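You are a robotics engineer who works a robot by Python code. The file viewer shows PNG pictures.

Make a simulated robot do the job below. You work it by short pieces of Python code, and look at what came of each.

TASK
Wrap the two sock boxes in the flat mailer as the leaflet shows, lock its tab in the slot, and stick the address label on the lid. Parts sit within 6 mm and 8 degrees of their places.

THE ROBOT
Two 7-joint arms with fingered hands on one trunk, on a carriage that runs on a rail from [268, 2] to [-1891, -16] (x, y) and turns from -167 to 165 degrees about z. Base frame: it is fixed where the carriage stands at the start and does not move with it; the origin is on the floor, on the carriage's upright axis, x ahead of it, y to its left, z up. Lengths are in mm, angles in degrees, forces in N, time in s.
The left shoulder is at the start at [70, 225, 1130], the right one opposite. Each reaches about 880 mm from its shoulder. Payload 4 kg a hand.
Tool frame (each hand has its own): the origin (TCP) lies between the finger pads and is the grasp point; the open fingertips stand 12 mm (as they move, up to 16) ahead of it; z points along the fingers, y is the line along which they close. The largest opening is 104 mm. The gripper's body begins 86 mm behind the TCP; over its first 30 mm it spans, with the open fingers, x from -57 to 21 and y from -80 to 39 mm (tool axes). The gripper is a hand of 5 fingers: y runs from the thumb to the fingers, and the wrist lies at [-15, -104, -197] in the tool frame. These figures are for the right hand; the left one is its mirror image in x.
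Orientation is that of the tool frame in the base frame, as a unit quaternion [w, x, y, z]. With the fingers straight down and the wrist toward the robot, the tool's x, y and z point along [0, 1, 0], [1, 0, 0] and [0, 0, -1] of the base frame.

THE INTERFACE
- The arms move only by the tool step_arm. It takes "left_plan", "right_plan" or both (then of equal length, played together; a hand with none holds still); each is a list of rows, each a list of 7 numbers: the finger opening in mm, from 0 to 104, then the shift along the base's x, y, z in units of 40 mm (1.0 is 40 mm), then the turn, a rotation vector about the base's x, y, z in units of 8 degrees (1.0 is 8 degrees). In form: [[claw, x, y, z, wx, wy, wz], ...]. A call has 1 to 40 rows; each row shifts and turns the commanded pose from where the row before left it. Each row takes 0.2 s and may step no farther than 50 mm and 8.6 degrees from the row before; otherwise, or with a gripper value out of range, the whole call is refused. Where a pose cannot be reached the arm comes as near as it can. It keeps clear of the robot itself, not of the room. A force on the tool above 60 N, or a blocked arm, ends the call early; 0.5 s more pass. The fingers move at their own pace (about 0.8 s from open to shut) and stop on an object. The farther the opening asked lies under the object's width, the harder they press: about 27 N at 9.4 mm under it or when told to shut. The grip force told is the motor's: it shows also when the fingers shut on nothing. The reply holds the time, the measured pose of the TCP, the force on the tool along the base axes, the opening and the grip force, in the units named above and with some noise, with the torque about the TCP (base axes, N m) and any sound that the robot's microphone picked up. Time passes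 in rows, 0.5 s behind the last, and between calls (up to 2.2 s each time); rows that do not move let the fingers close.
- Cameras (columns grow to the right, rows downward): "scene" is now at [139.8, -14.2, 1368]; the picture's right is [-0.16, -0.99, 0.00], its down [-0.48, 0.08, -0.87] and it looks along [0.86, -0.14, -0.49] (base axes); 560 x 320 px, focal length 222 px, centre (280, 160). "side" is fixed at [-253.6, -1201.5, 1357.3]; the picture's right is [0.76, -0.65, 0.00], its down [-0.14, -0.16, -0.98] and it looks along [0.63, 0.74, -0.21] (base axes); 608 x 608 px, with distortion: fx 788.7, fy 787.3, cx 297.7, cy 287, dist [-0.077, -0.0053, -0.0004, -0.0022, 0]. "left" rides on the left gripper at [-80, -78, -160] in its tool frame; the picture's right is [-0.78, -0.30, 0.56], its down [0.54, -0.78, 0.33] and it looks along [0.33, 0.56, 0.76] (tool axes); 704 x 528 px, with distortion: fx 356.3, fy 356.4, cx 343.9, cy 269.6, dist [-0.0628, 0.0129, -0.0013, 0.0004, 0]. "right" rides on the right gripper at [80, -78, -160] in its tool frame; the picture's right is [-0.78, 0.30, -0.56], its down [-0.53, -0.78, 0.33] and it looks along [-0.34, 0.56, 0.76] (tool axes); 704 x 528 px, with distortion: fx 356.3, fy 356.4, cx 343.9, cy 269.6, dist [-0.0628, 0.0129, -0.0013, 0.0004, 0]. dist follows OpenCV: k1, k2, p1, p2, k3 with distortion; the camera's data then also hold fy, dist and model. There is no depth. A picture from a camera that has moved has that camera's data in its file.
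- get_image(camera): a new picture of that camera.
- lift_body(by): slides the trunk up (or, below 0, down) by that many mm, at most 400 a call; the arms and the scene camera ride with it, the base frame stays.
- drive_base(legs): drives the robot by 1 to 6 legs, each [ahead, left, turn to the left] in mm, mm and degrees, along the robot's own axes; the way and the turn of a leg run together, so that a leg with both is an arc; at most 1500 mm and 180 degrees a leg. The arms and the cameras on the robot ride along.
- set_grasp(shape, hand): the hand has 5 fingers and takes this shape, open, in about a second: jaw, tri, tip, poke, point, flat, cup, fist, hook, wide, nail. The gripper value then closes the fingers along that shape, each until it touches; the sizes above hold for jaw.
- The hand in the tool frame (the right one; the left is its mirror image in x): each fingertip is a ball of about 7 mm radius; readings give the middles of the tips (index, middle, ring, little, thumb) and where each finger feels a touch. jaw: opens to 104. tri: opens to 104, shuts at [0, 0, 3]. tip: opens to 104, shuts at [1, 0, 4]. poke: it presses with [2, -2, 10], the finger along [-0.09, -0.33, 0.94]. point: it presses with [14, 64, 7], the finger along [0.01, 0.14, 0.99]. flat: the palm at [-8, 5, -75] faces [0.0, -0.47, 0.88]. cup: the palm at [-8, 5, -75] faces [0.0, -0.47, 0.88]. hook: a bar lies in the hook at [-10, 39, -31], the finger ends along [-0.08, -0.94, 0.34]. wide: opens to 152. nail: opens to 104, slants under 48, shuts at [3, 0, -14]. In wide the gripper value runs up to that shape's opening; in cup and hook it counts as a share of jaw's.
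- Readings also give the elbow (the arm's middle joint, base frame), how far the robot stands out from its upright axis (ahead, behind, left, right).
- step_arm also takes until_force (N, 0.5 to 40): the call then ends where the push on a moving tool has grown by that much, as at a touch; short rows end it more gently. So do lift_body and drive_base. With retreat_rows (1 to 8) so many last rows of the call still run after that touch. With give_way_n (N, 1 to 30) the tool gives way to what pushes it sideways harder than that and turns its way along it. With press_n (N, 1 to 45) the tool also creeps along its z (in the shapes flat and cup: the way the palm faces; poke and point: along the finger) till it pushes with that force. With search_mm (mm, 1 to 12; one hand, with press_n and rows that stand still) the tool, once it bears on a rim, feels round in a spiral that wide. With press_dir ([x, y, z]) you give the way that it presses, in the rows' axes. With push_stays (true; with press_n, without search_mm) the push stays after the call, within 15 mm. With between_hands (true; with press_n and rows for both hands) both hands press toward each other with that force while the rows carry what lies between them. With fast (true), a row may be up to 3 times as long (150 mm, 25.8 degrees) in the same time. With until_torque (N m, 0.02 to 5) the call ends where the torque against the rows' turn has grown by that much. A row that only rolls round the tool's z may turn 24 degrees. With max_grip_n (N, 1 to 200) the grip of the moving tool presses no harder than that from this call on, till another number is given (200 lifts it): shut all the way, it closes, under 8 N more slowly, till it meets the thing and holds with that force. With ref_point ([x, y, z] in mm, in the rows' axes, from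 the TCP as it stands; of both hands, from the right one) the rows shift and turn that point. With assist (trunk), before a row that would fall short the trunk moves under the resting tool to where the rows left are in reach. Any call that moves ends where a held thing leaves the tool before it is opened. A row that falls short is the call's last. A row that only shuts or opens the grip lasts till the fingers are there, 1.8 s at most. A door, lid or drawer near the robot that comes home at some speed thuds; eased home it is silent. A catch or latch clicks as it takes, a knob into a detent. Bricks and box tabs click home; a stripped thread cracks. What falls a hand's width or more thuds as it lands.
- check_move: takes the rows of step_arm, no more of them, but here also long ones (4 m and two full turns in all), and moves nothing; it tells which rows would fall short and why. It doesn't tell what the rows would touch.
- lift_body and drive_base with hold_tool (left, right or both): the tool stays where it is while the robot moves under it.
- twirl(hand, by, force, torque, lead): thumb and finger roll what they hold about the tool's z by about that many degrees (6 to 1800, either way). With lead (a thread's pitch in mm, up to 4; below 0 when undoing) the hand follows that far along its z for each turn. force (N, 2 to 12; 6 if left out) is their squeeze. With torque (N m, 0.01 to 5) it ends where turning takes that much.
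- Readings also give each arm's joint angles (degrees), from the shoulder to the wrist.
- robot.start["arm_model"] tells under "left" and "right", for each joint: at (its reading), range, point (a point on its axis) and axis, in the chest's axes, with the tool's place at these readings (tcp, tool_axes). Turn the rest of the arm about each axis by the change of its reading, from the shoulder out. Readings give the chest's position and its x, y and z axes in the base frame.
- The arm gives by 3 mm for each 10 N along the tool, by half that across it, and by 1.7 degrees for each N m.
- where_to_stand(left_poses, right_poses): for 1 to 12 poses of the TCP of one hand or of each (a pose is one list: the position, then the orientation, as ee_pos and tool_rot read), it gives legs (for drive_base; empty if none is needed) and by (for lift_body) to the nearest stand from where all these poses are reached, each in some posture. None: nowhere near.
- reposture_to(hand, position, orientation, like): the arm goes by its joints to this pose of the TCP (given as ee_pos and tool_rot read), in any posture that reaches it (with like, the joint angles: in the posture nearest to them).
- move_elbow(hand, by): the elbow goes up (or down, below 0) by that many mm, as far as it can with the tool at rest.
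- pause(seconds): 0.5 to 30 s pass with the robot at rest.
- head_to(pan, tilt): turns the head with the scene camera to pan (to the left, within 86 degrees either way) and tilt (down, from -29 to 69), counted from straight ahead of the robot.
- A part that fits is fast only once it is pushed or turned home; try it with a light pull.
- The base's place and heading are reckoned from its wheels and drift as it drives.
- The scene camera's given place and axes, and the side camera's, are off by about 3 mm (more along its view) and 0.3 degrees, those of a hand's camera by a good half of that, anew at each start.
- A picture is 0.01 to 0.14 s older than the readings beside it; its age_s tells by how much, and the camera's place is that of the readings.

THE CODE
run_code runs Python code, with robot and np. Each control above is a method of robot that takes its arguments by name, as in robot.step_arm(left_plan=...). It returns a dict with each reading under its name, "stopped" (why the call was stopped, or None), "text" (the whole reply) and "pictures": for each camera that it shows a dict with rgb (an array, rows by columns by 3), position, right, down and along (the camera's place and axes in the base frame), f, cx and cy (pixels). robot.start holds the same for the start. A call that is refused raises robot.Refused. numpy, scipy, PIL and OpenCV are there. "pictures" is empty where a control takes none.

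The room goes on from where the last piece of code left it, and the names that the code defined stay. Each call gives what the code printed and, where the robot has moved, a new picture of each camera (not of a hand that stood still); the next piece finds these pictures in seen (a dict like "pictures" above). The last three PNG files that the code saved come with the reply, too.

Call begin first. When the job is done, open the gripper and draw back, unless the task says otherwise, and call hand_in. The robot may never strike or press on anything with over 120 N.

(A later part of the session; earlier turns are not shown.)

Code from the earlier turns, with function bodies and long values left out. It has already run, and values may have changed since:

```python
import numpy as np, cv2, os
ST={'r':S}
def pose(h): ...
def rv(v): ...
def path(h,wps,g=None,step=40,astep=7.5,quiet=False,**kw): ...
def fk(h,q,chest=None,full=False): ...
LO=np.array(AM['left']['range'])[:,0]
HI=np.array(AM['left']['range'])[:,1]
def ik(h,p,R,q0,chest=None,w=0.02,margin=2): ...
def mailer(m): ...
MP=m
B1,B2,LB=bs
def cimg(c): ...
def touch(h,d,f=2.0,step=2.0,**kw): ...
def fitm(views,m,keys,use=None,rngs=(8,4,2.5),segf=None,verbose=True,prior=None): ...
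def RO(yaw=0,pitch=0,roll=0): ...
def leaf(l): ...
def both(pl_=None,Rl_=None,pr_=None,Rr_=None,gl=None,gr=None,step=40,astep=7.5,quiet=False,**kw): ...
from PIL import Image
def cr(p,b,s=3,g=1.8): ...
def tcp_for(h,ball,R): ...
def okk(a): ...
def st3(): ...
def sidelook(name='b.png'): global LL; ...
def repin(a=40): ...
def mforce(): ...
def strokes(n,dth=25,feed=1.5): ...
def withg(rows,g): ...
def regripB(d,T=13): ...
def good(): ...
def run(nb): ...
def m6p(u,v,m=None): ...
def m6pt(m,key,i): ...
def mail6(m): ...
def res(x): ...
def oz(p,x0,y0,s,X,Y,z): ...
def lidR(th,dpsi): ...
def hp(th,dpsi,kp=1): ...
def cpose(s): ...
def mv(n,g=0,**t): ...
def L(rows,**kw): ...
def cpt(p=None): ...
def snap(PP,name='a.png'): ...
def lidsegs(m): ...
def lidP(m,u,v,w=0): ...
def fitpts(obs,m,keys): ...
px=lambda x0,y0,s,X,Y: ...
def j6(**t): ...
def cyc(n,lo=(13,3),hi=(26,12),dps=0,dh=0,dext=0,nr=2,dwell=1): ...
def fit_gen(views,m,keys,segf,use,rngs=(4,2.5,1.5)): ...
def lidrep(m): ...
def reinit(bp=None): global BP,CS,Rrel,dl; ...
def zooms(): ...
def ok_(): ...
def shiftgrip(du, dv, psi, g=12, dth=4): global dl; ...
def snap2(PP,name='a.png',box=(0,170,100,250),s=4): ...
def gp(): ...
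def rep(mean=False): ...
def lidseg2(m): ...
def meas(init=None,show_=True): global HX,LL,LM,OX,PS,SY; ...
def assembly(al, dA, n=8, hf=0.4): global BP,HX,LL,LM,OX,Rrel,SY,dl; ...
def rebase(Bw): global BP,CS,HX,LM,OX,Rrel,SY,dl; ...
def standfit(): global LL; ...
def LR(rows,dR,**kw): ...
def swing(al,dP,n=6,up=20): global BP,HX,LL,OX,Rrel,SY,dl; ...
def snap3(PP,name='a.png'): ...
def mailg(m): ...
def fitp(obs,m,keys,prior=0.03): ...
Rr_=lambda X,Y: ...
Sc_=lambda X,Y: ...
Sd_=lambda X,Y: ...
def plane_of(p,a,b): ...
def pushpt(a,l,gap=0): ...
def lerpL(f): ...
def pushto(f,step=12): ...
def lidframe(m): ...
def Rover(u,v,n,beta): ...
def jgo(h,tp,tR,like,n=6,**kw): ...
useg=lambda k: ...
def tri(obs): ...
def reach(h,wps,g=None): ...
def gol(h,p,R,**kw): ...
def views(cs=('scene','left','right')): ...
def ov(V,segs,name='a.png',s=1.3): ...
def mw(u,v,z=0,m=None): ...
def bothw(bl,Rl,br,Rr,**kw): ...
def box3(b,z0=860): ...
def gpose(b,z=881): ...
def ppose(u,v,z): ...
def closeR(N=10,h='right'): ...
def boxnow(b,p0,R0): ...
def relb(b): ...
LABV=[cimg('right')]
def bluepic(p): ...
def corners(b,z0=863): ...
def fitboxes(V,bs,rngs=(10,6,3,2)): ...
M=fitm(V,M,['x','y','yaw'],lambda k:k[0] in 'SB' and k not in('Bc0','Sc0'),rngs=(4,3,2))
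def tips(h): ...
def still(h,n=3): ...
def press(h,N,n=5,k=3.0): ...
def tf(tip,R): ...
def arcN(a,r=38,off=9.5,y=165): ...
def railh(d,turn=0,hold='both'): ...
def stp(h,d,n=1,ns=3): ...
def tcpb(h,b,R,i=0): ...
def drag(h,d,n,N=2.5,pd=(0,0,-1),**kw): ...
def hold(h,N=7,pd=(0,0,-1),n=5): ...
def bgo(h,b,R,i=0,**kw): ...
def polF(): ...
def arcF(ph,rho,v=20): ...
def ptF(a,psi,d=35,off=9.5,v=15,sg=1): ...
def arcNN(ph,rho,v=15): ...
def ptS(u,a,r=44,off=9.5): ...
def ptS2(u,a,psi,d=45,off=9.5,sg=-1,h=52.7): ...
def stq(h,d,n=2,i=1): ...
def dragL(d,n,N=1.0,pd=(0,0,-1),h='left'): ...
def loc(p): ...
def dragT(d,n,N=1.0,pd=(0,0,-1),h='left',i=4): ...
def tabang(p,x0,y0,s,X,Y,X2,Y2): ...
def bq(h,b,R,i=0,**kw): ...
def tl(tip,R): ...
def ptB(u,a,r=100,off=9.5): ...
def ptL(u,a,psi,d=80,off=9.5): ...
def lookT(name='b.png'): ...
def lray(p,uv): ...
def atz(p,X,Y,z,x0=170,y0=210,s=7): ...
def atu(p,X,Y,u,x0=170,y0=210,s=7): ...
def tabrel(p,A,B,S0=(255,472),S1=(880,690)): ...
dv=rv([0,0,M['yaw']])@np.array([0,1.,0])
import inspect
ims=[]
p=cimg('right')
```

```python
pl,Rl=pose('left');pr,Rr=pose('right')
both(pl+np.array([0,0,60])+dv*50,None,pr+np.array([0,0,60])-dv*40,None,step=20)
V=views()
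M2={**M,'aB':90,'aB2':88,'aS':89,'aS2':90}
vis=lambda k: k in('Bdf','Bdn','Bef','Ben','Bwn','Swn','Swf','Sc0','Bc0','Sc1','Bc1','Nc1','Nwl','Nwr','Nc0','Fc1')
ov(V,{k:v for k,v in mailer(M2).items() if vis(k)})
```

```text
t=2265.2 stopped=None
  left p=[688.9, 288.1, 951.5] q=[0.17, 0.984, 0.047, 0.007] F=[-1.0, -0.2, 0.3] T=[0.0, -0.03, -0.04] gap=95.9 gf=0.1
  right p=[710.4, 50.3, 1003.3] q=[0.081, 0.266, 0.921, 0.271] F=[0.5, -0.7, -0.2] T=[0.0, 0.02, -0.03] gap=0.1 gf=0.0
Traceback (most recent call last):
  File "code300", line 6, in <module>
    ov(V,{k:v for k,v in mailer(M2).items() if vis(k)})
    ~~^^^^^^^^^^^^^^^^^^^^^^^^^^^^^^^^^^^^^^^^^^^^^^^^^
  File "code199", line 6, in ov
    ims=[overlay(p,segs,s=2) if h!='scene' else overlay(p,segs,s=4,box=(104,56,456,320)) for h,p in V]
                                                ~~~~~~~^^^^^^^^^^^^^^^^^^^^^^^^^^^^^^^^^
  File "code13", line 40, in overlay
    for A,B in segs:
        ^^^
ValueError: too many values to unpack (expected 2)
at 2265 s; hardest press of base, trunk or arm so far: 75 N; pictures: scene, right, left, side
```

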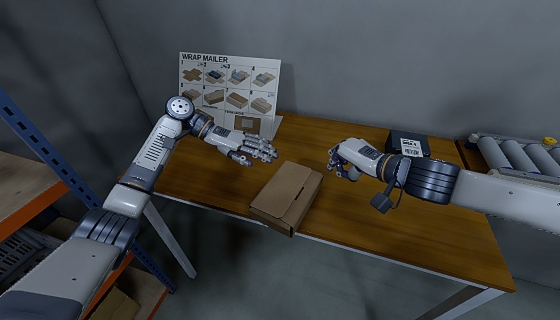

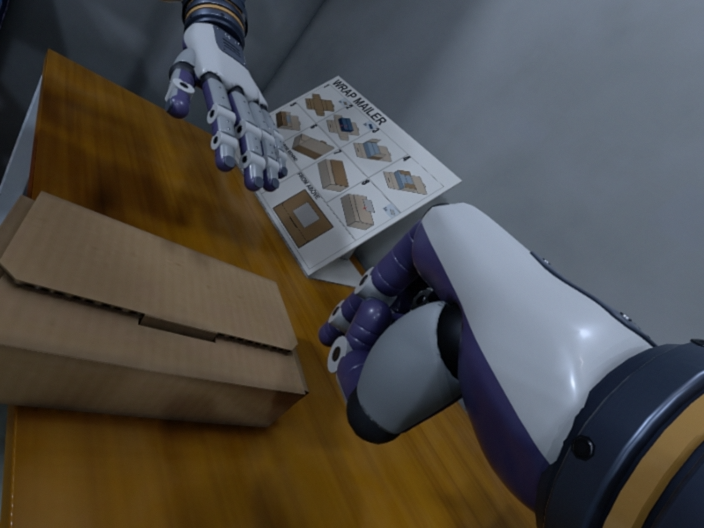

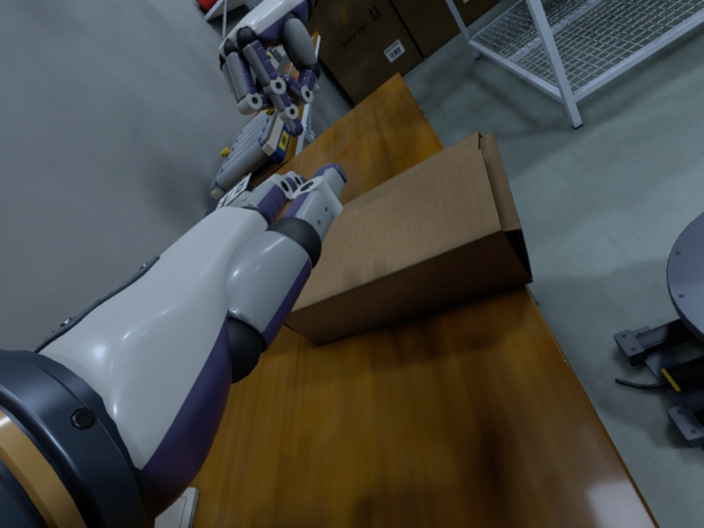

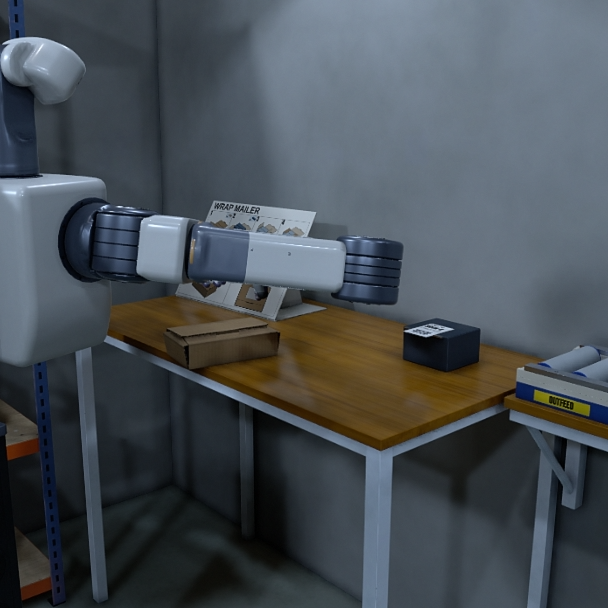

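```python
vis=lambda k: k in('Bdf','Bdn','Bef','Ben','Bwn','Bwf','Swf','Sc0','Bc0','Sc1','Bc1','Nc1','Nwl')
M2=fitm(V,M2,['x','y','yaw','aB','aB2','aS','aN'],use=vis,rngs=(6,4,2.5))
ov(V,[v for k,v in mailer(M2).items() if vis(k) or k in('Fc1','Fwr')])
```

```text
{'x': 686.5, 'y': 151.3, 'yaw': -11.2, 'aB': 88.5, 'aB2': 87.6, 'aS': 87.2, 'aN': 78.1} n 557 med 0.35
at 2265 s; hardest press of base, trunk or arm so far: 75 N; pictures: a.png
```

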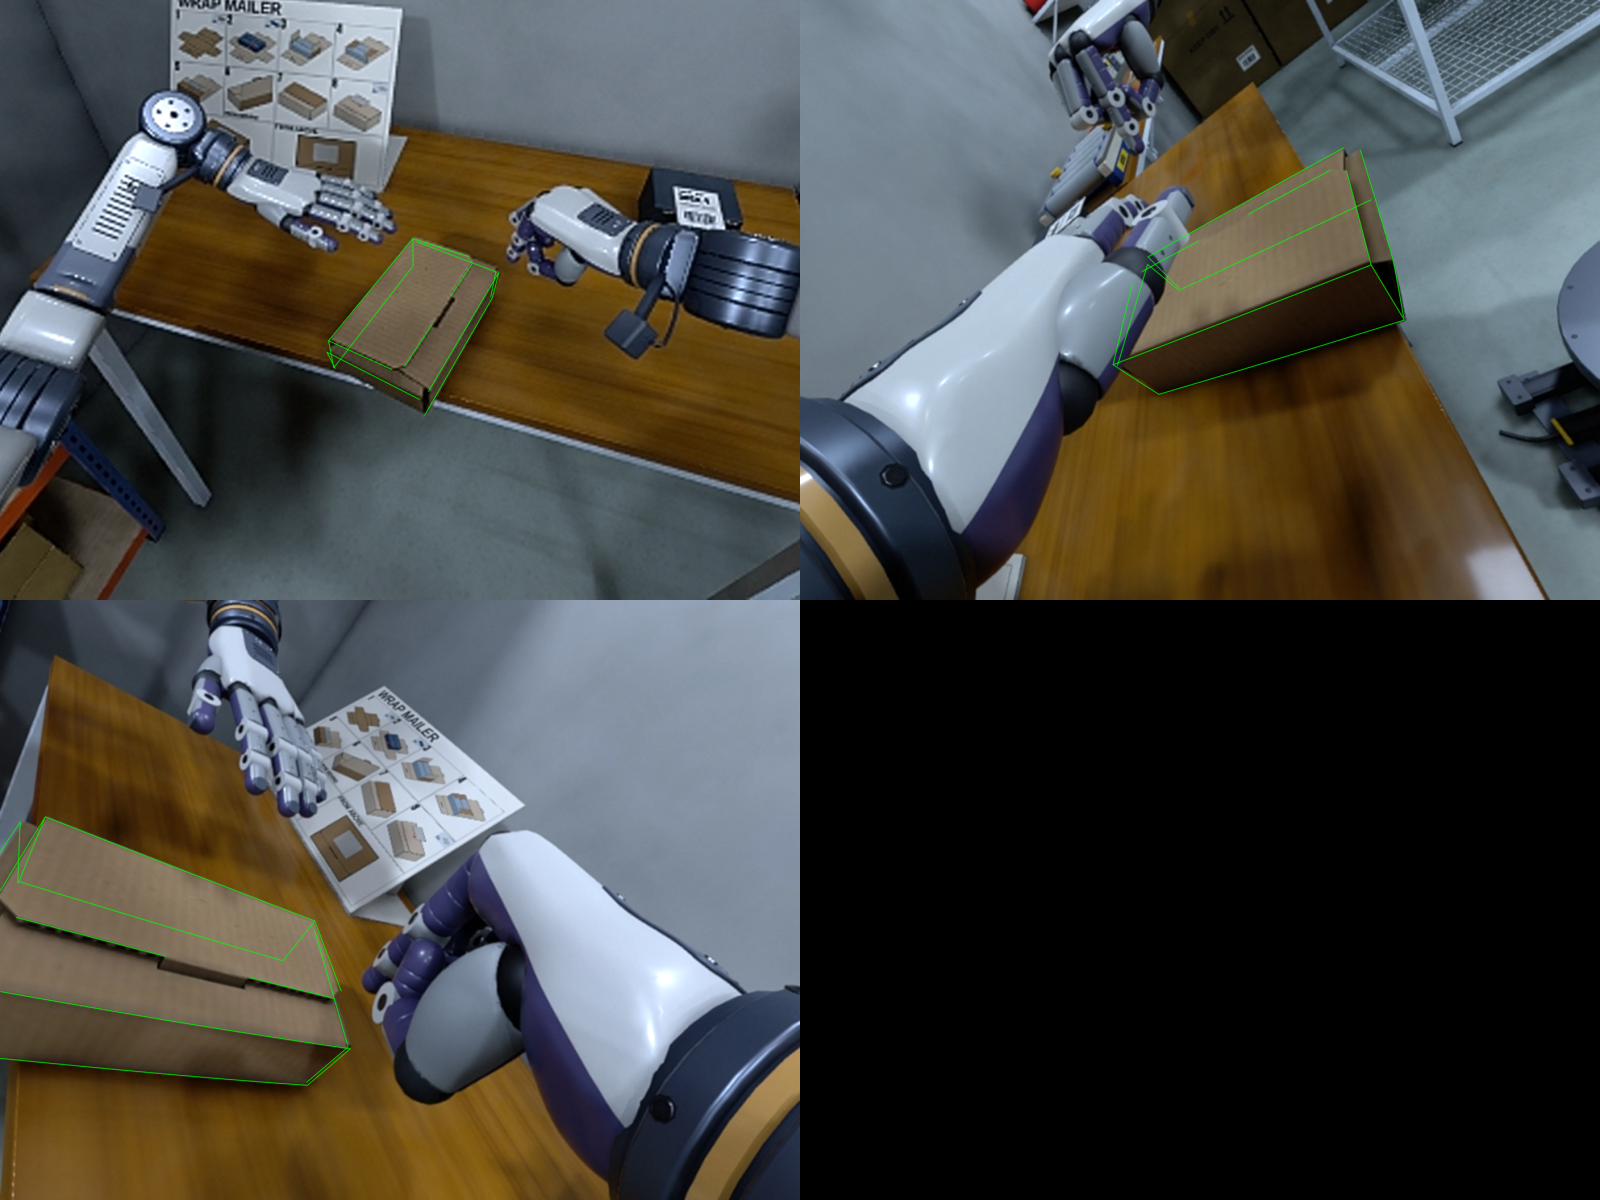

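```python
print(LB)
print(ST['r']['right_joint angles'],ST['r']['left_joint angles'],LO,HI)
d=dict(V); Image.fromarray(np.hstack([cr(d['right'],(200,260,340,440),5,2.2),cr(d['left'],(440,120,580,300),5,2.2)])).save('a.png')
Image.fromarray(cr(d['scene'],(230,145,340,250),9,2.0)).save('b.png')
```

```text
{'x': np.float64(966.293253955573), 'y': np.float64(-186.1421500776903), 'z': np.float64(933.77089429512), 'yaw': np.float64(180.07982700383266), 'l': np.float64(90.9052836986812), 'w': np.float64(60.564306478578416)}
[79.0, 61.6, -91.1, 123.6, 26.9, -24.4, 57.1] [52.3, 23.2, -25.3, 67.3, 94.0, -98.8, -71.3] [ -66.  -23. -147.    2. -164. -115. -172.] [170. 147. 147. 144. 164. 115. 172.]
at 2265 s; hardest press of base, trunk or arm so far: 75 N; pictures: a.png, b.png
```

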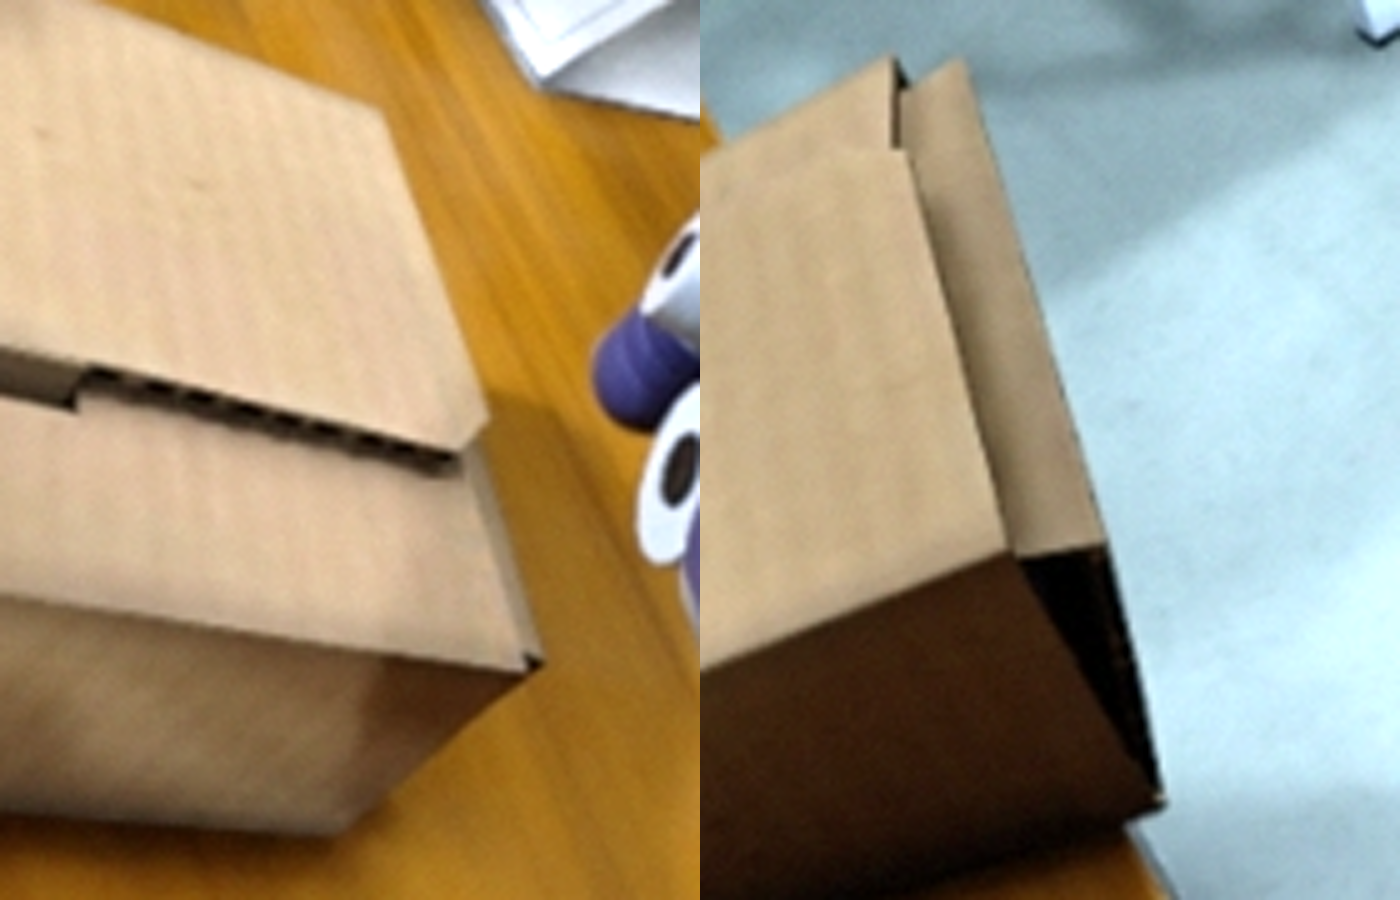

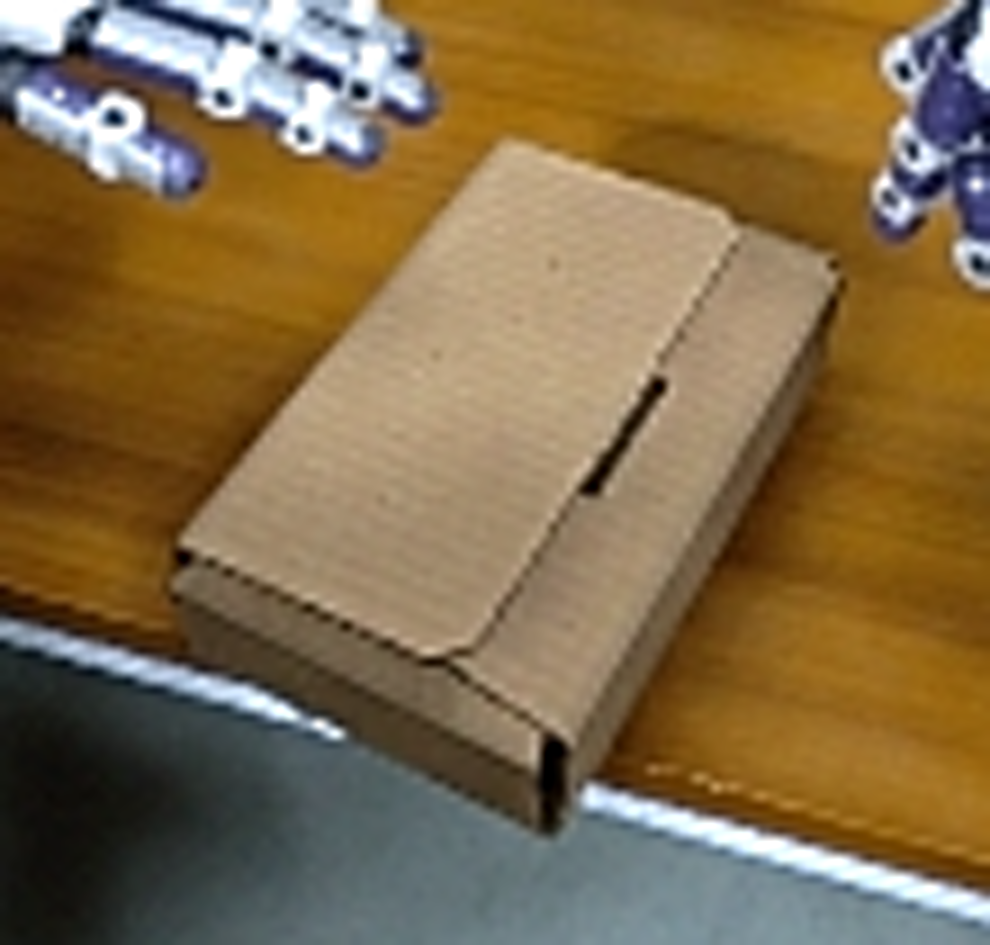

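```python
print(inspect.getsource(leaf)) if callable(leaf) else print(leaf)
print(MP['x'],MP['y'],MP['yaw'])
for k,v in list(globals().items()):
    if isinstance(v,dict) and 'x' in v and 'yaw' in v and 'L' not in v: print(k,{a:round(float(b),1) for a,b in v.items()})
print(type(LABV[0]))
pp=LABV[0][1] if isinstance(LABV[0],tuple) else LABV[0]
Image.fromarray(cr(pp,(0,0,704,528),2,1.5)).save('a.png')
Image.fromarray(cr(d['right'],(250,70,470,290),5,1.5)).save('b.png')
```

```text
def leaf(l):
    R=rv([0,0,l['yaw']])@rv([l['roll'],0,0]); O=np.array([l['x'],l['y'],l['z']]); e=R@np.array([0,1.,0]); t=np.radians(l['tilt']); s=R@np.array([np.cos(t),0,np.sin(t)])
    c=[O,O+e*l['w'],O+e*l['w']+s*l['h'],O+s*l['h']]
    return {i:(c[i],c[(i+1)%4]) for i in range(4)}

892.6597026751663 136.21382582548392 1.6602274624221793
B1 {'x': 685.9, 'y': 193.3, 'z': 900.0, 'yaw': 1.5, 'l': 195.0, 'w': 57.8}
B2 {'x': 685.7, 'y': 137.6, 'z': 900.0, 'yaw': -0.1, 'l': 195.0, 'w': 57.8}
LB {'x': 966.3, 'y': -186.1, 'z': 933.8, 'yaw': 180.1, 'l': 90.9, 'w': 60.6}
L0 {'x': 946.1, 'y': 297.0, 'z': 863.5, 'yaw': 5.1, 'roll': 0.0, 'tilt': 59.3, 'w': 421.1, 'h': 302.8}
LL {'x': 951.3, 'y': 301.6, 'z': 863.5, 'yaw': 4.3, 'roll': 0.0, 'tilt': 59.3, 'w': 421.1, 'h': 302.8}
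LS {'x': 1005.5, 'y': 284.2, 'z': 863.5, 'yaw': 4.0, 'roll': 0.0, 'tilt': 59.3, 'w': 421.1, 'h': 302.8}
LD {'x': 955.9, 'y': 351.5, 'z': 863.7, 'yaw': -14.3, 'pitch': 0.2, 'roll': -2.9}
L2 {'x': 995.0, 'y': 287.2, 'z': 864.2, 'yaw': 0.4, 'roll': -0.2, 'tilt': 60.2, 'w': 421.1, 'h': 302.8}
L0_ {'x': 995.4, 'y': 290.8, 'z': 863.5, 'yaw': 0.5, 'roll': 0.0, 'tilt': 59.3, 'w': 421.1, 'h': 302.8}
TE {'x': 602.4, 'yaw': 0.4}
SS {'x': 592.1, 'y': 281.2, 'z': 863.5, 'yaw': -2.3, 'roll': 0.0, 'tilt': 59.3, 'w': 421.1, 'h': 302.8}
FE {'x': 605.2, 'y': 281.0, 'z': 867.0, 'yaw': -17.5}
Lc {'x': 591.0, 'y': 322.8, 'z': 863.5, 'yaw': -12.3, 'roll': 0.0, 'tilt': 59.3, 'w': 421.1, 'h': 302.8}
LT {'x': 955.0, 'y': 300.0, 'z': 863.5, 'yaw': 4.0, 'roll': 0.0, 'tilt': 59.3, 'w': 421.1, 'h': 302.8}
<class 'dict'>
at 2265 s; hardest press of base, trunk or arm so far: 75 N; pictures: a.png, b.png
```

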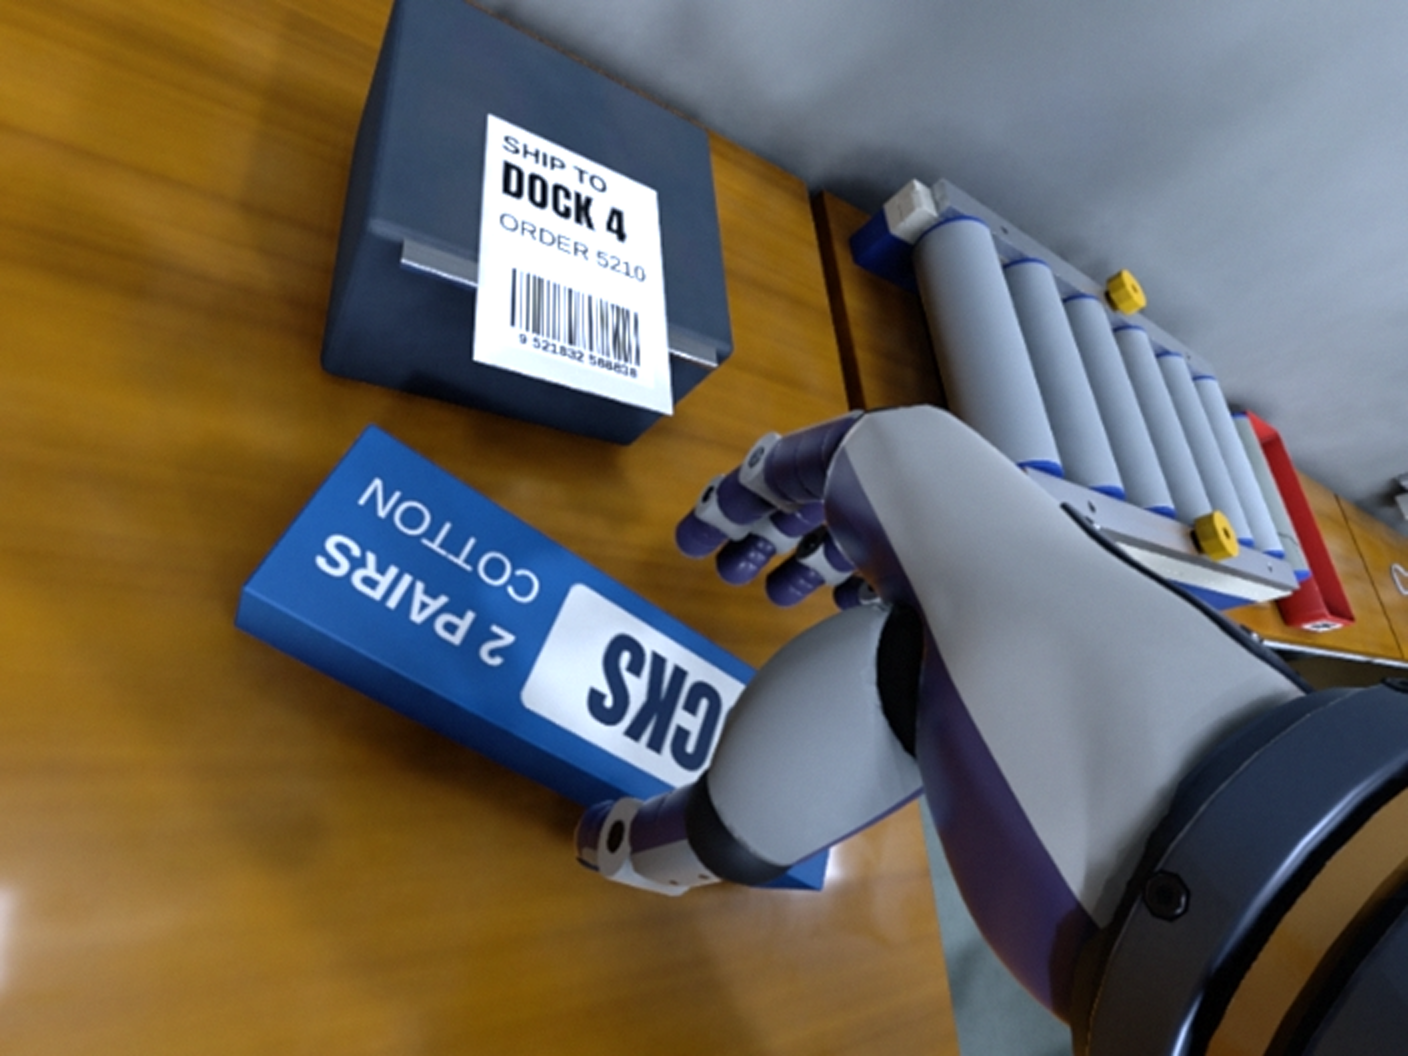

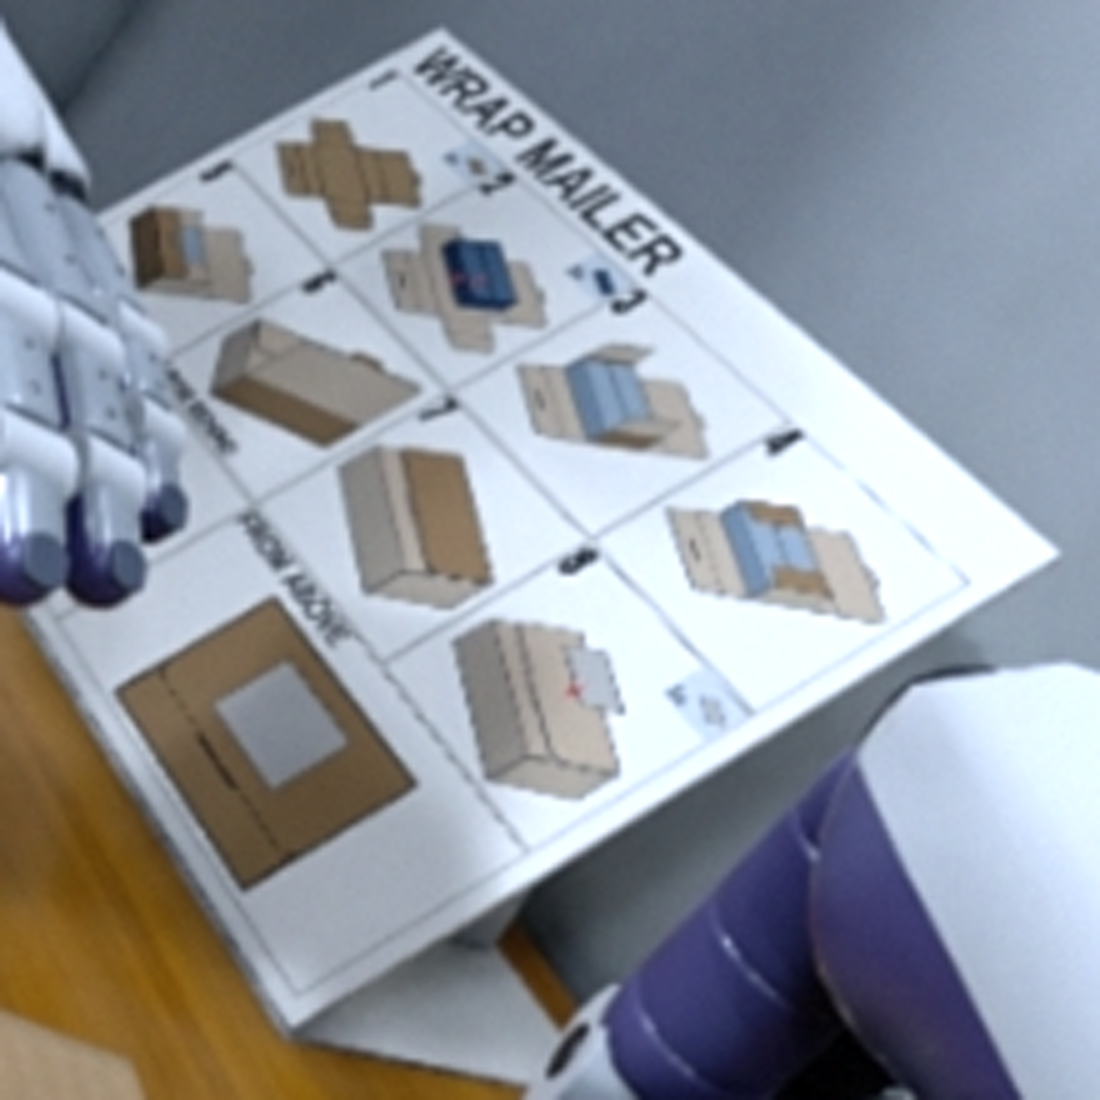

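```python
M=dict(M2)
U=rv([0,0,M['yaw']])[:,0]; dv=rv([0,0,M['yaw']])[:,1]
qr=ST['r']['right_joint angles']; ql=ST['r']['left_joint angles']
for R_ in [(60,20,25),(60,5,20),(45,0,15),(30,-5,10),(20,-10,0),(75,15,25)]:
    R=RO(*R_); q,e,a=ik('right',tcp_for('right',mw(108,-20,38),R),R,qr); print(R_,q.round(0),round(e,1),round(a,1),(R@np.array([-.09,-.33,.94])@U).round(2),fk('right',q,None,True)[2][3].round(0))
for R_ in [(-25,20),(-35,20),(-45,20),(-35,10),(-45,10)]:
    R=RO(*R_); q,e,a=ik('left',tcpb('left',mw(-108,-20,41),R,1),R,ql); J=fk('left',q,None,True)[2]; print(R_,q.round(0),round(e,1),round(a,1),J[3].round(0),J[5].round(0),[loc(tcpb('left',mw(-108,-20,41),R,1)+R@np.array(t)) for t in ST['r']['left_fingertips']])
```

```text
(60, 20, 25) [ 56.  37. -62.  81.  96. -37. -10.] 0.0 0.0 -0.32 [ 566. -317. 1034.]
(60, 5, 20) [ 66.  32. -69.  75.  93. -52.  -7.] 0.0 0.0 -0.31 [ 595. -283. 1071.]
(45, 0, 15) [ 76.  34. -85.  83.  79. -46.  24.] 0.0 0.0 -0.31 [ 606. -290. 1116.]
(30, -5, 10) [ 81.  31. -91.  86.  66. -54.  49.] 0.0 0.0 -0.35 [ 615. -271. 1138.]
(20, -10, 0) [ 83.  24. -92.  82.  61. -69.  59.] 0.0 0.0 -0.37 [ 623. -229. 1146.]
(75, 15, 25) [ 60.  28. -58.  64. 107. -59. -33.] 0.0 0.0 -0.34 [ 586. -265. 1040.]
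(-25, 20) [-23.  -6.  -2. 141.  30. -73. -40.] 0.0 0.0 [ 65. 173. 866.] [344. 265. 996.] [array([-124.6,  -40. ,   42.3]), array([-108.,  -20.,   41.]), array([-112. ,    2.8,   42.3]), array([-131.4,   30.8,   45.6]), array([-175.2,  -56.8,   48.9])]
(-35, 20) [-16.   4.   0. 136.  44. -77. -41.] 0.0 0.0 [ 86. 241. 854.] [367. 304. 996.] [array([-127.8,  -36.8,   42.3]), array([-108.,  -20.,   41.]), array([-108. ,    3.2,   42.3]), array([-122.2,   34.1,   45.6]), array([-180.6,  -44.6,   48.9])]
(-45, 20) [-10.  14.   0. 130.  57. -79. -43.] 0.0 0.0 [110. 304. 856.] [396. 338. 996.] [array([-130.4,  -33.1,   42.3]), array([-108.,  -20.,   41.]), array([-103.9,    2.8,   42.3]), array([-112.6,   35.8,   45.6]), array([-183.8,  -31.6,   48.9])]
(-35, 10) [ -8.  10.  -6. 139.  37. -88. -26.] 0.0 0.0 [124. 287. 851.] [ 383.  292. 1039.] [array([-127.4,  -37. ,   44.3]), array([-108.,  -20.,   41.]), array([-107.6,    3. ,   43.9]), array([-121. ,   33.6,   51.5]), array([-178.6,  -45.5,   58.6])]
(-45, 10) [ -2.  18.  -5. 133.  51. -88. -31.] 0.0 0.0 [144. 340. 861.] [ 411.  323. 1039.] [array([-130.1,  -33.4,   44.3]), array([-108.,  -20.,   41.]), array([-103.6,    2.6,   43.9]), array([-111.5,   35.1,   51.5]), array([-181.9,  -32.9,   58.6])]
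at 2265 s; hardest press of base, trunk or arm so far: 75 N; pictures: none, as the robot has not moved
```

```python
RR=RO(58,33)
bq('right',mw(25,-54,80),RR)
touch('right',(0,0,-25),f=2.5)
hold('right',11)
RL=RO(-42,14)
w=[(tcpb('left',mw(-90,40,135),RO(-65,18),1),RO(-65,18)),(tcpb('left',mw(-150,-20,110),RL,1),RL),(tcpb('left',mw(-140,-36,40),RL,1),RL)]
if reach('left',w): path('left',w,step=20,until_force=8)
print([loc(t) for t in tips('left')],ST['r']['left_joint angles'],ST['r']['left_elbow'],still('left'))
```

```text
None [-0.  -0.1  0.2] [ 26.2 -53.9  81.5] [[1.9, -0.1, 8.3], None, None, None, None]
t=2269.9 stopped=stopped in row 13 (right hand): the force on the tool changed by as much as was asked; the commanded pose now lies on the row's line, as far along as the tool got
  right p=[700.8, 89.9, 922.9] q=[0.079, 0.267, 0.92, 0.274] F=[0.1, -0.7, 2.3] T=[0.01, 0.05, 0.01] gap=0.1 gf=0.0
  right_touch: [[4.1, 0.9, 10.3], None, None, None, None]
  hold right None [-1.1, 0.8, 9.3] [700.7  92.7 918.3]
left hand would fall short: row 8 (row 8: joint 4 at its end (1 is at the shoulder); short by 12.0 mm and 2.0 degrees; another posture of the arm reaches the last pose; with assist the robot looks for a place from which the rows are in reach)
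left fingertips at the last pose, as now bent (base frame): [[519.0, 133.0, 902.0], [542.0, 143.0, 900.0], [550.0, 166.0, 901.0], [546.0, 198.0, 908.0], [467.0, 142.0, 914.0]]
[array([-13.2,  52.1, 147.2]), array([ 12.4,  47.9, 145.8]), array([ 30.1,  62.8, 147.1]), array([ 44.6,  93.7, 150.5]), array([-53.3,  87.4, 154.2])] [52.5, 23.2, -25.3, 67.5, 94.1, -99.0, -70.9] [386.8, 428.0, 1004.4] [-0.2  0.2  0.3]
at 2272 s; hardest press of base, trunk or arm so far: 75 N; pictures: scene, right, side
```

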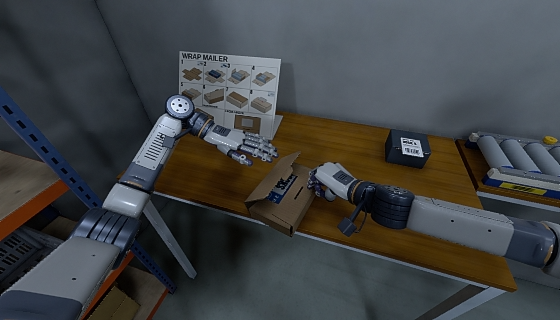

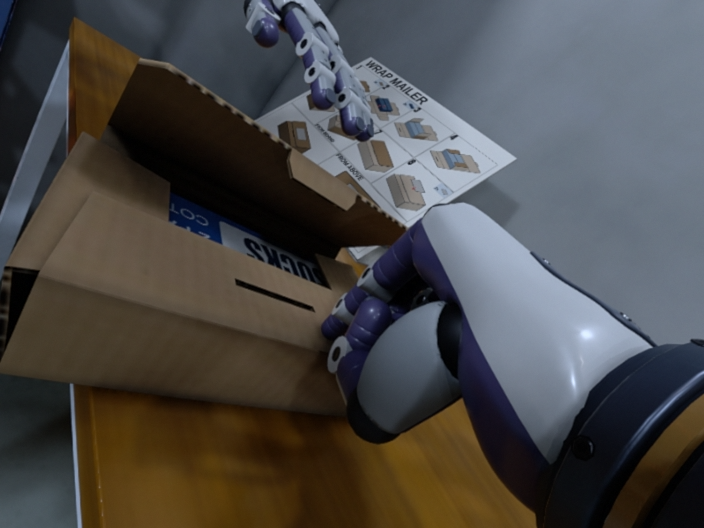

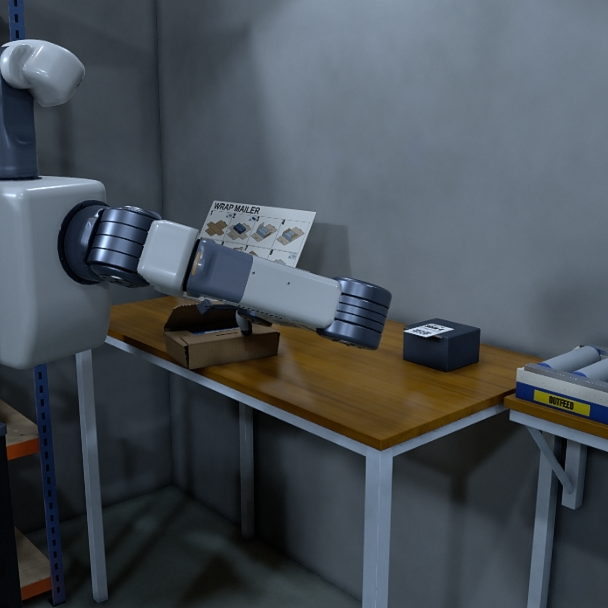

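```python
V=views()
M2={**M,'aB':75,'aB2':62,'aS':90,'aS2':91}
vis=lambda k: k in('Bdf','Bdn','Bef','Ben','Bwn','Bwf','Bc0','Bc1','Te','Tsn','Tsf')
M2=fitm(V,M2,['aB','aB2','aT'],use=vis,rngs=(25,14,8,4,2.5))
vis2=lambda k: k in('Swn','Sc0','Sc1','Se','Sdn','slota','slotb','Nc1','Ne','Ndl','Fe','Fdl','Bwn','Bc0','Bc1','Bdn','Ben','Bef')
M2=fitm(V,M2,['x','y','yaw','aS','aS2','aN','aN2','aF','aF2'],use=vis2,rngs=(5,3,2))
ov(V,[v for k,v in mailer(M2).items() if vis(k) or vis2(k)])
d=dict(V); Image.fromarray(cr(d['right'],(0,40,420,420),3,1.8)).save('b.png'); Image.fromarray(cr(d['left'],(260,60,600,360),3,1.8)).save('c.png')
```

```text
{'aB': 72.7, 'aB2': 66.2, 'aT': 78.2} n 296 med 0.77
{'x': 686.5, 'y': 152.0, 'yaw': -11.5, 'aS': 89.5, 'aS2': 90.5, 'aN': 79.3, 'aN2': 98.7, 'aF': 85.9, 'aF2': 93.1} n 571 med 0.48
at 2272 s; hardest press of base, trunk or arm so far: 75 N; pictures: a.png, b.png, c.png
```

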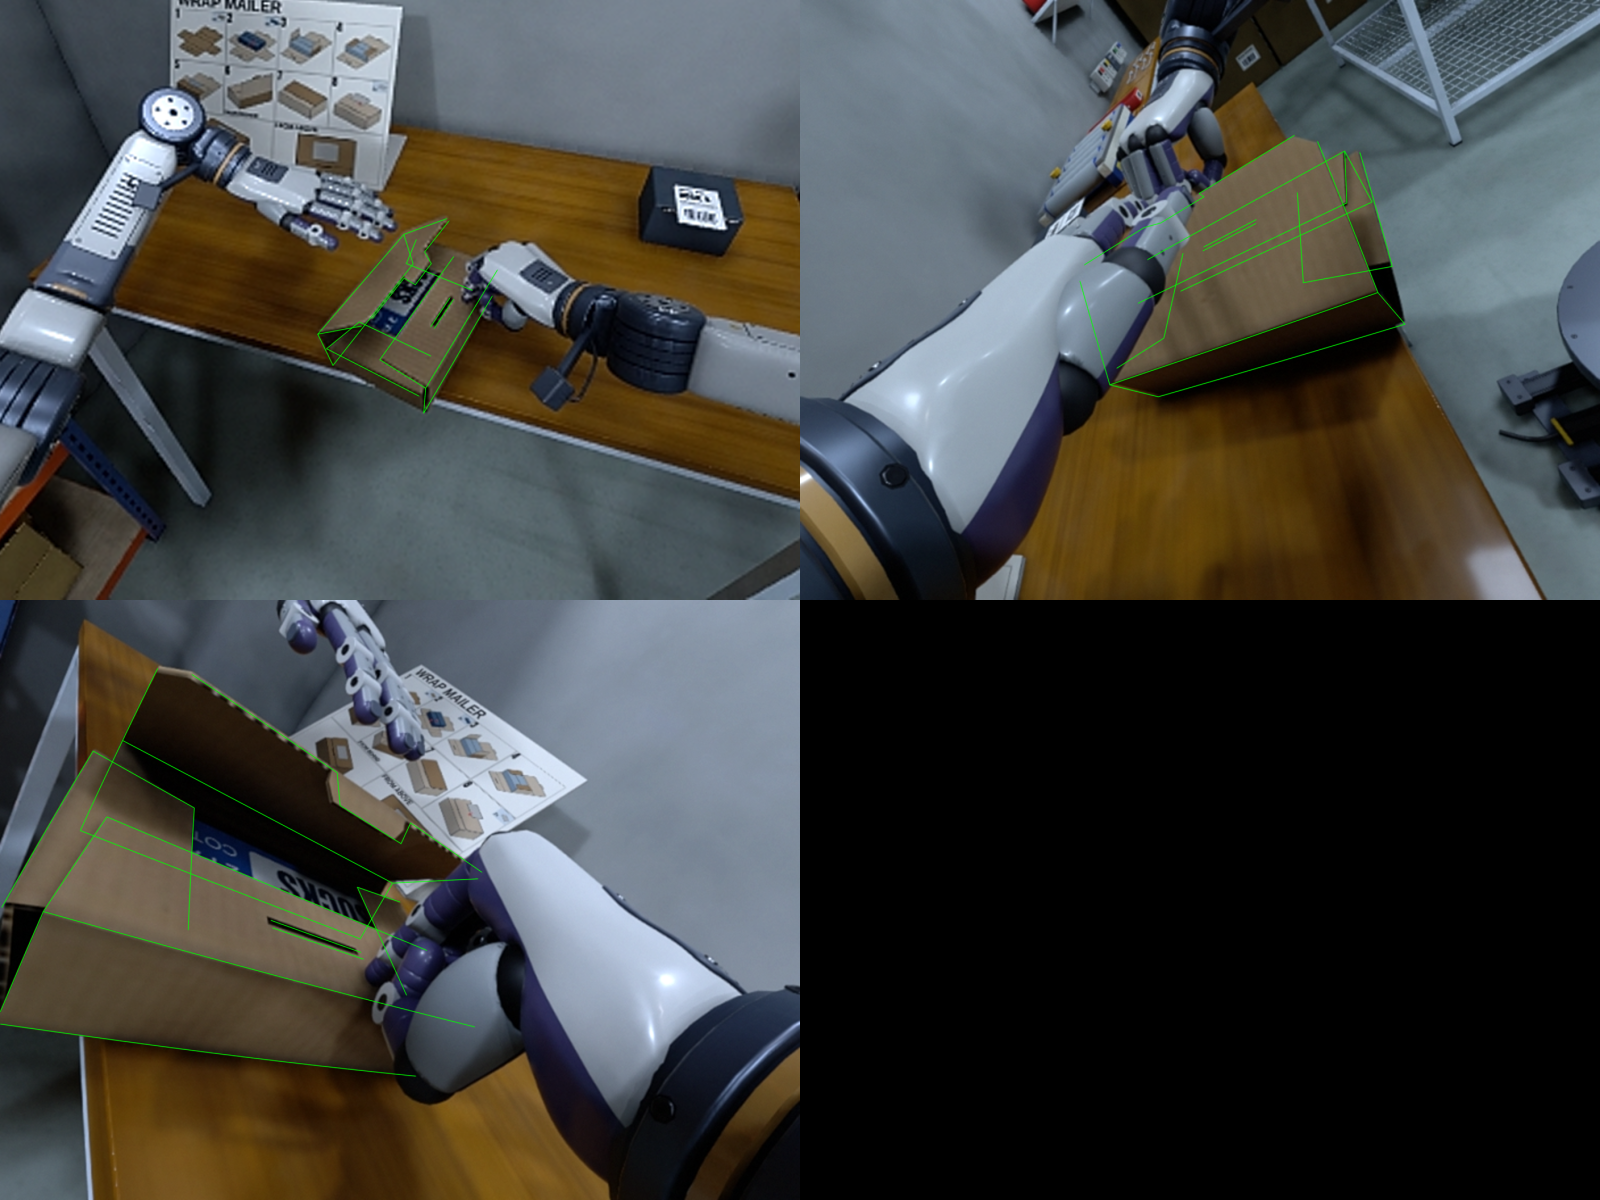

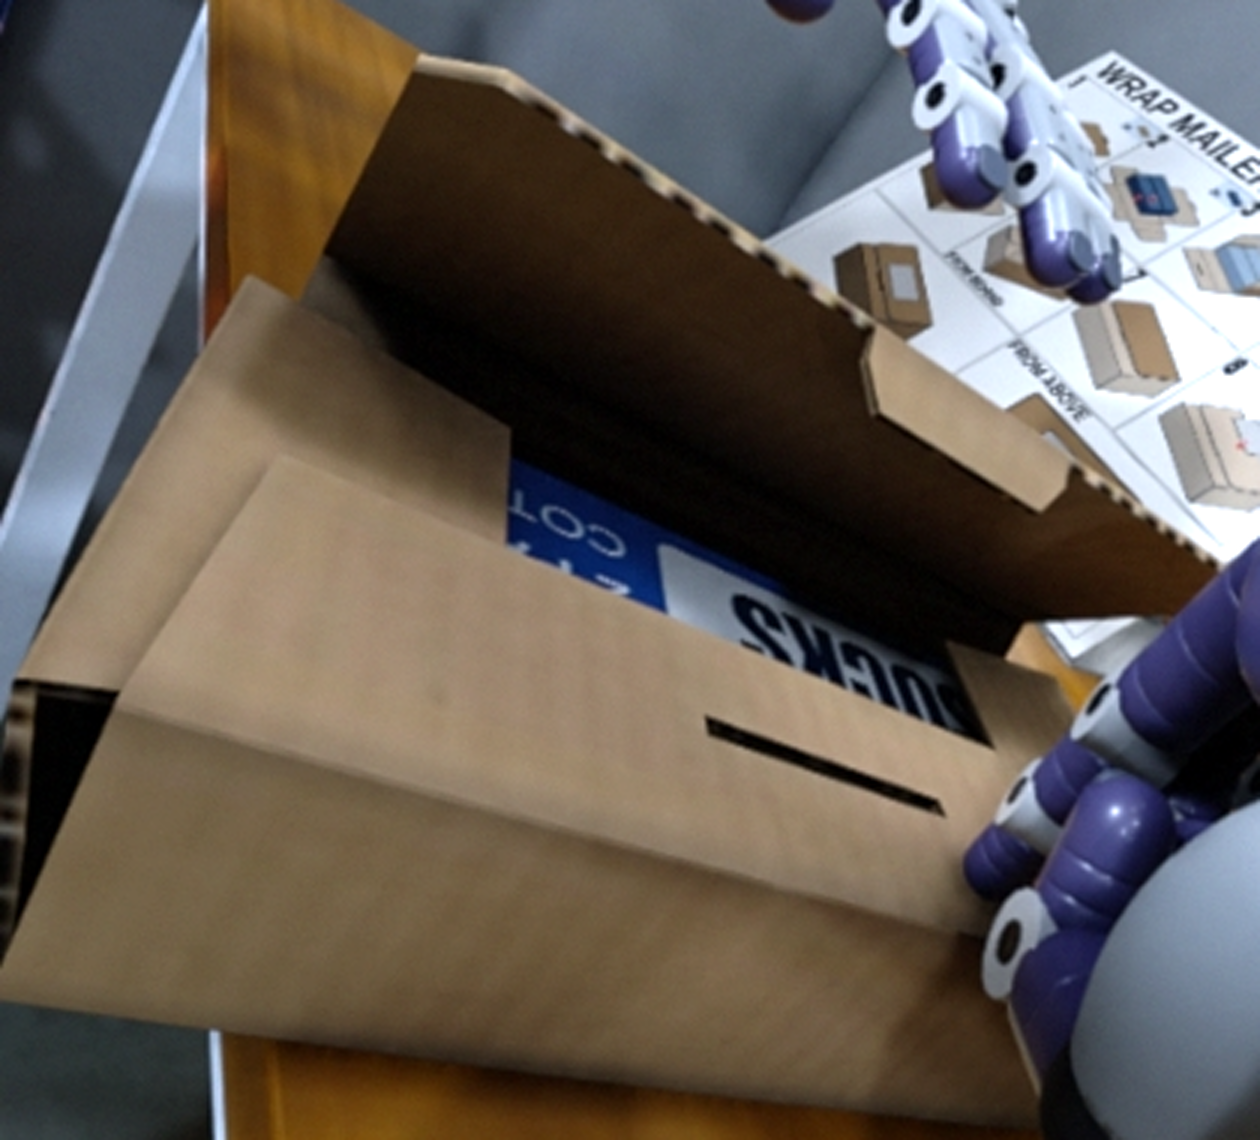

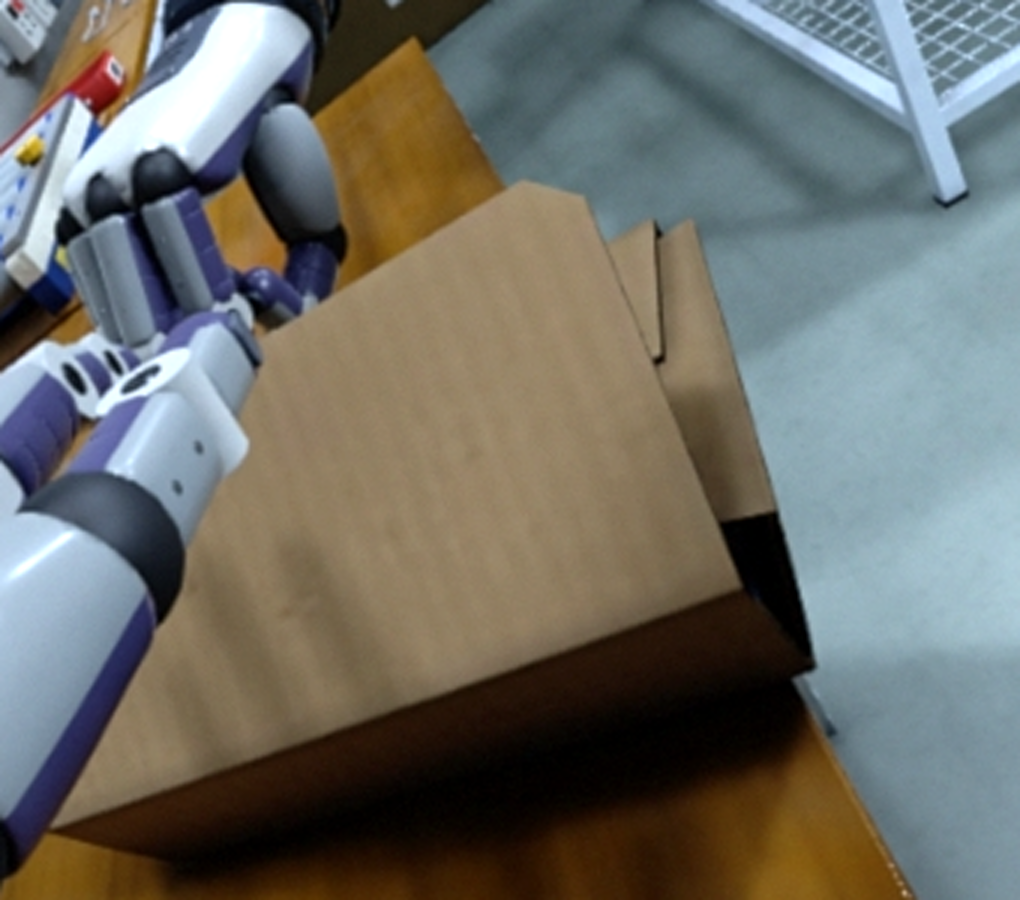

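```python
M=dict(M2); U=rv([0,0,M['yaw']])[:,0]; dv=rv([0,0,M['yaw']])[:,1]
RL=RO(-50,15)
w=[(tcpb('left',mw(-80,30,160),RO(-70,18),2),RO(-70,18)),(tcpb('left',mw(-135,-15,140),RO(-56,15),2),RO(-56,15)),(tcpb('left',mw(-135,-25,40),RL,2),RL)]
if reach('left',w): path('left',w,step=20)
print([loc(t) for t in tips('left')],ST['r']['left_joint angles'],ST['r']['left_elbow'],still('left'))
```

```text
t=2276.4 stopped=None
  left p=[468.5, 200.9, 850.8] q=[0.123, 0.931, 0.34, 0.044] F=[0.1, 0.2, -0.5] T=[-0.02, 0.0, 0.0] gap=95.9 gf=0.1
  right_touch: [[3.7, 2.4, 9.1], None, None, None, None]
[array([-163. ,  -58. ,   39.8]), array([-139.7,  -46.6,   37.5]), array([-133.7,  -24.3,   39.6]), array([-139.4,    9.1,   45. ]), array([-215.4,  -52.6,   50.4])] [-7.1, 38.0, -13.8, 135.4, 61.1, -65.2, -28.2] [96.2, 430.3, 911.2] [0.2 0.  0. ]
at 2278 s; hardest press of base, trunk or arm so far: 75 N; pictures: scene, left, side
```

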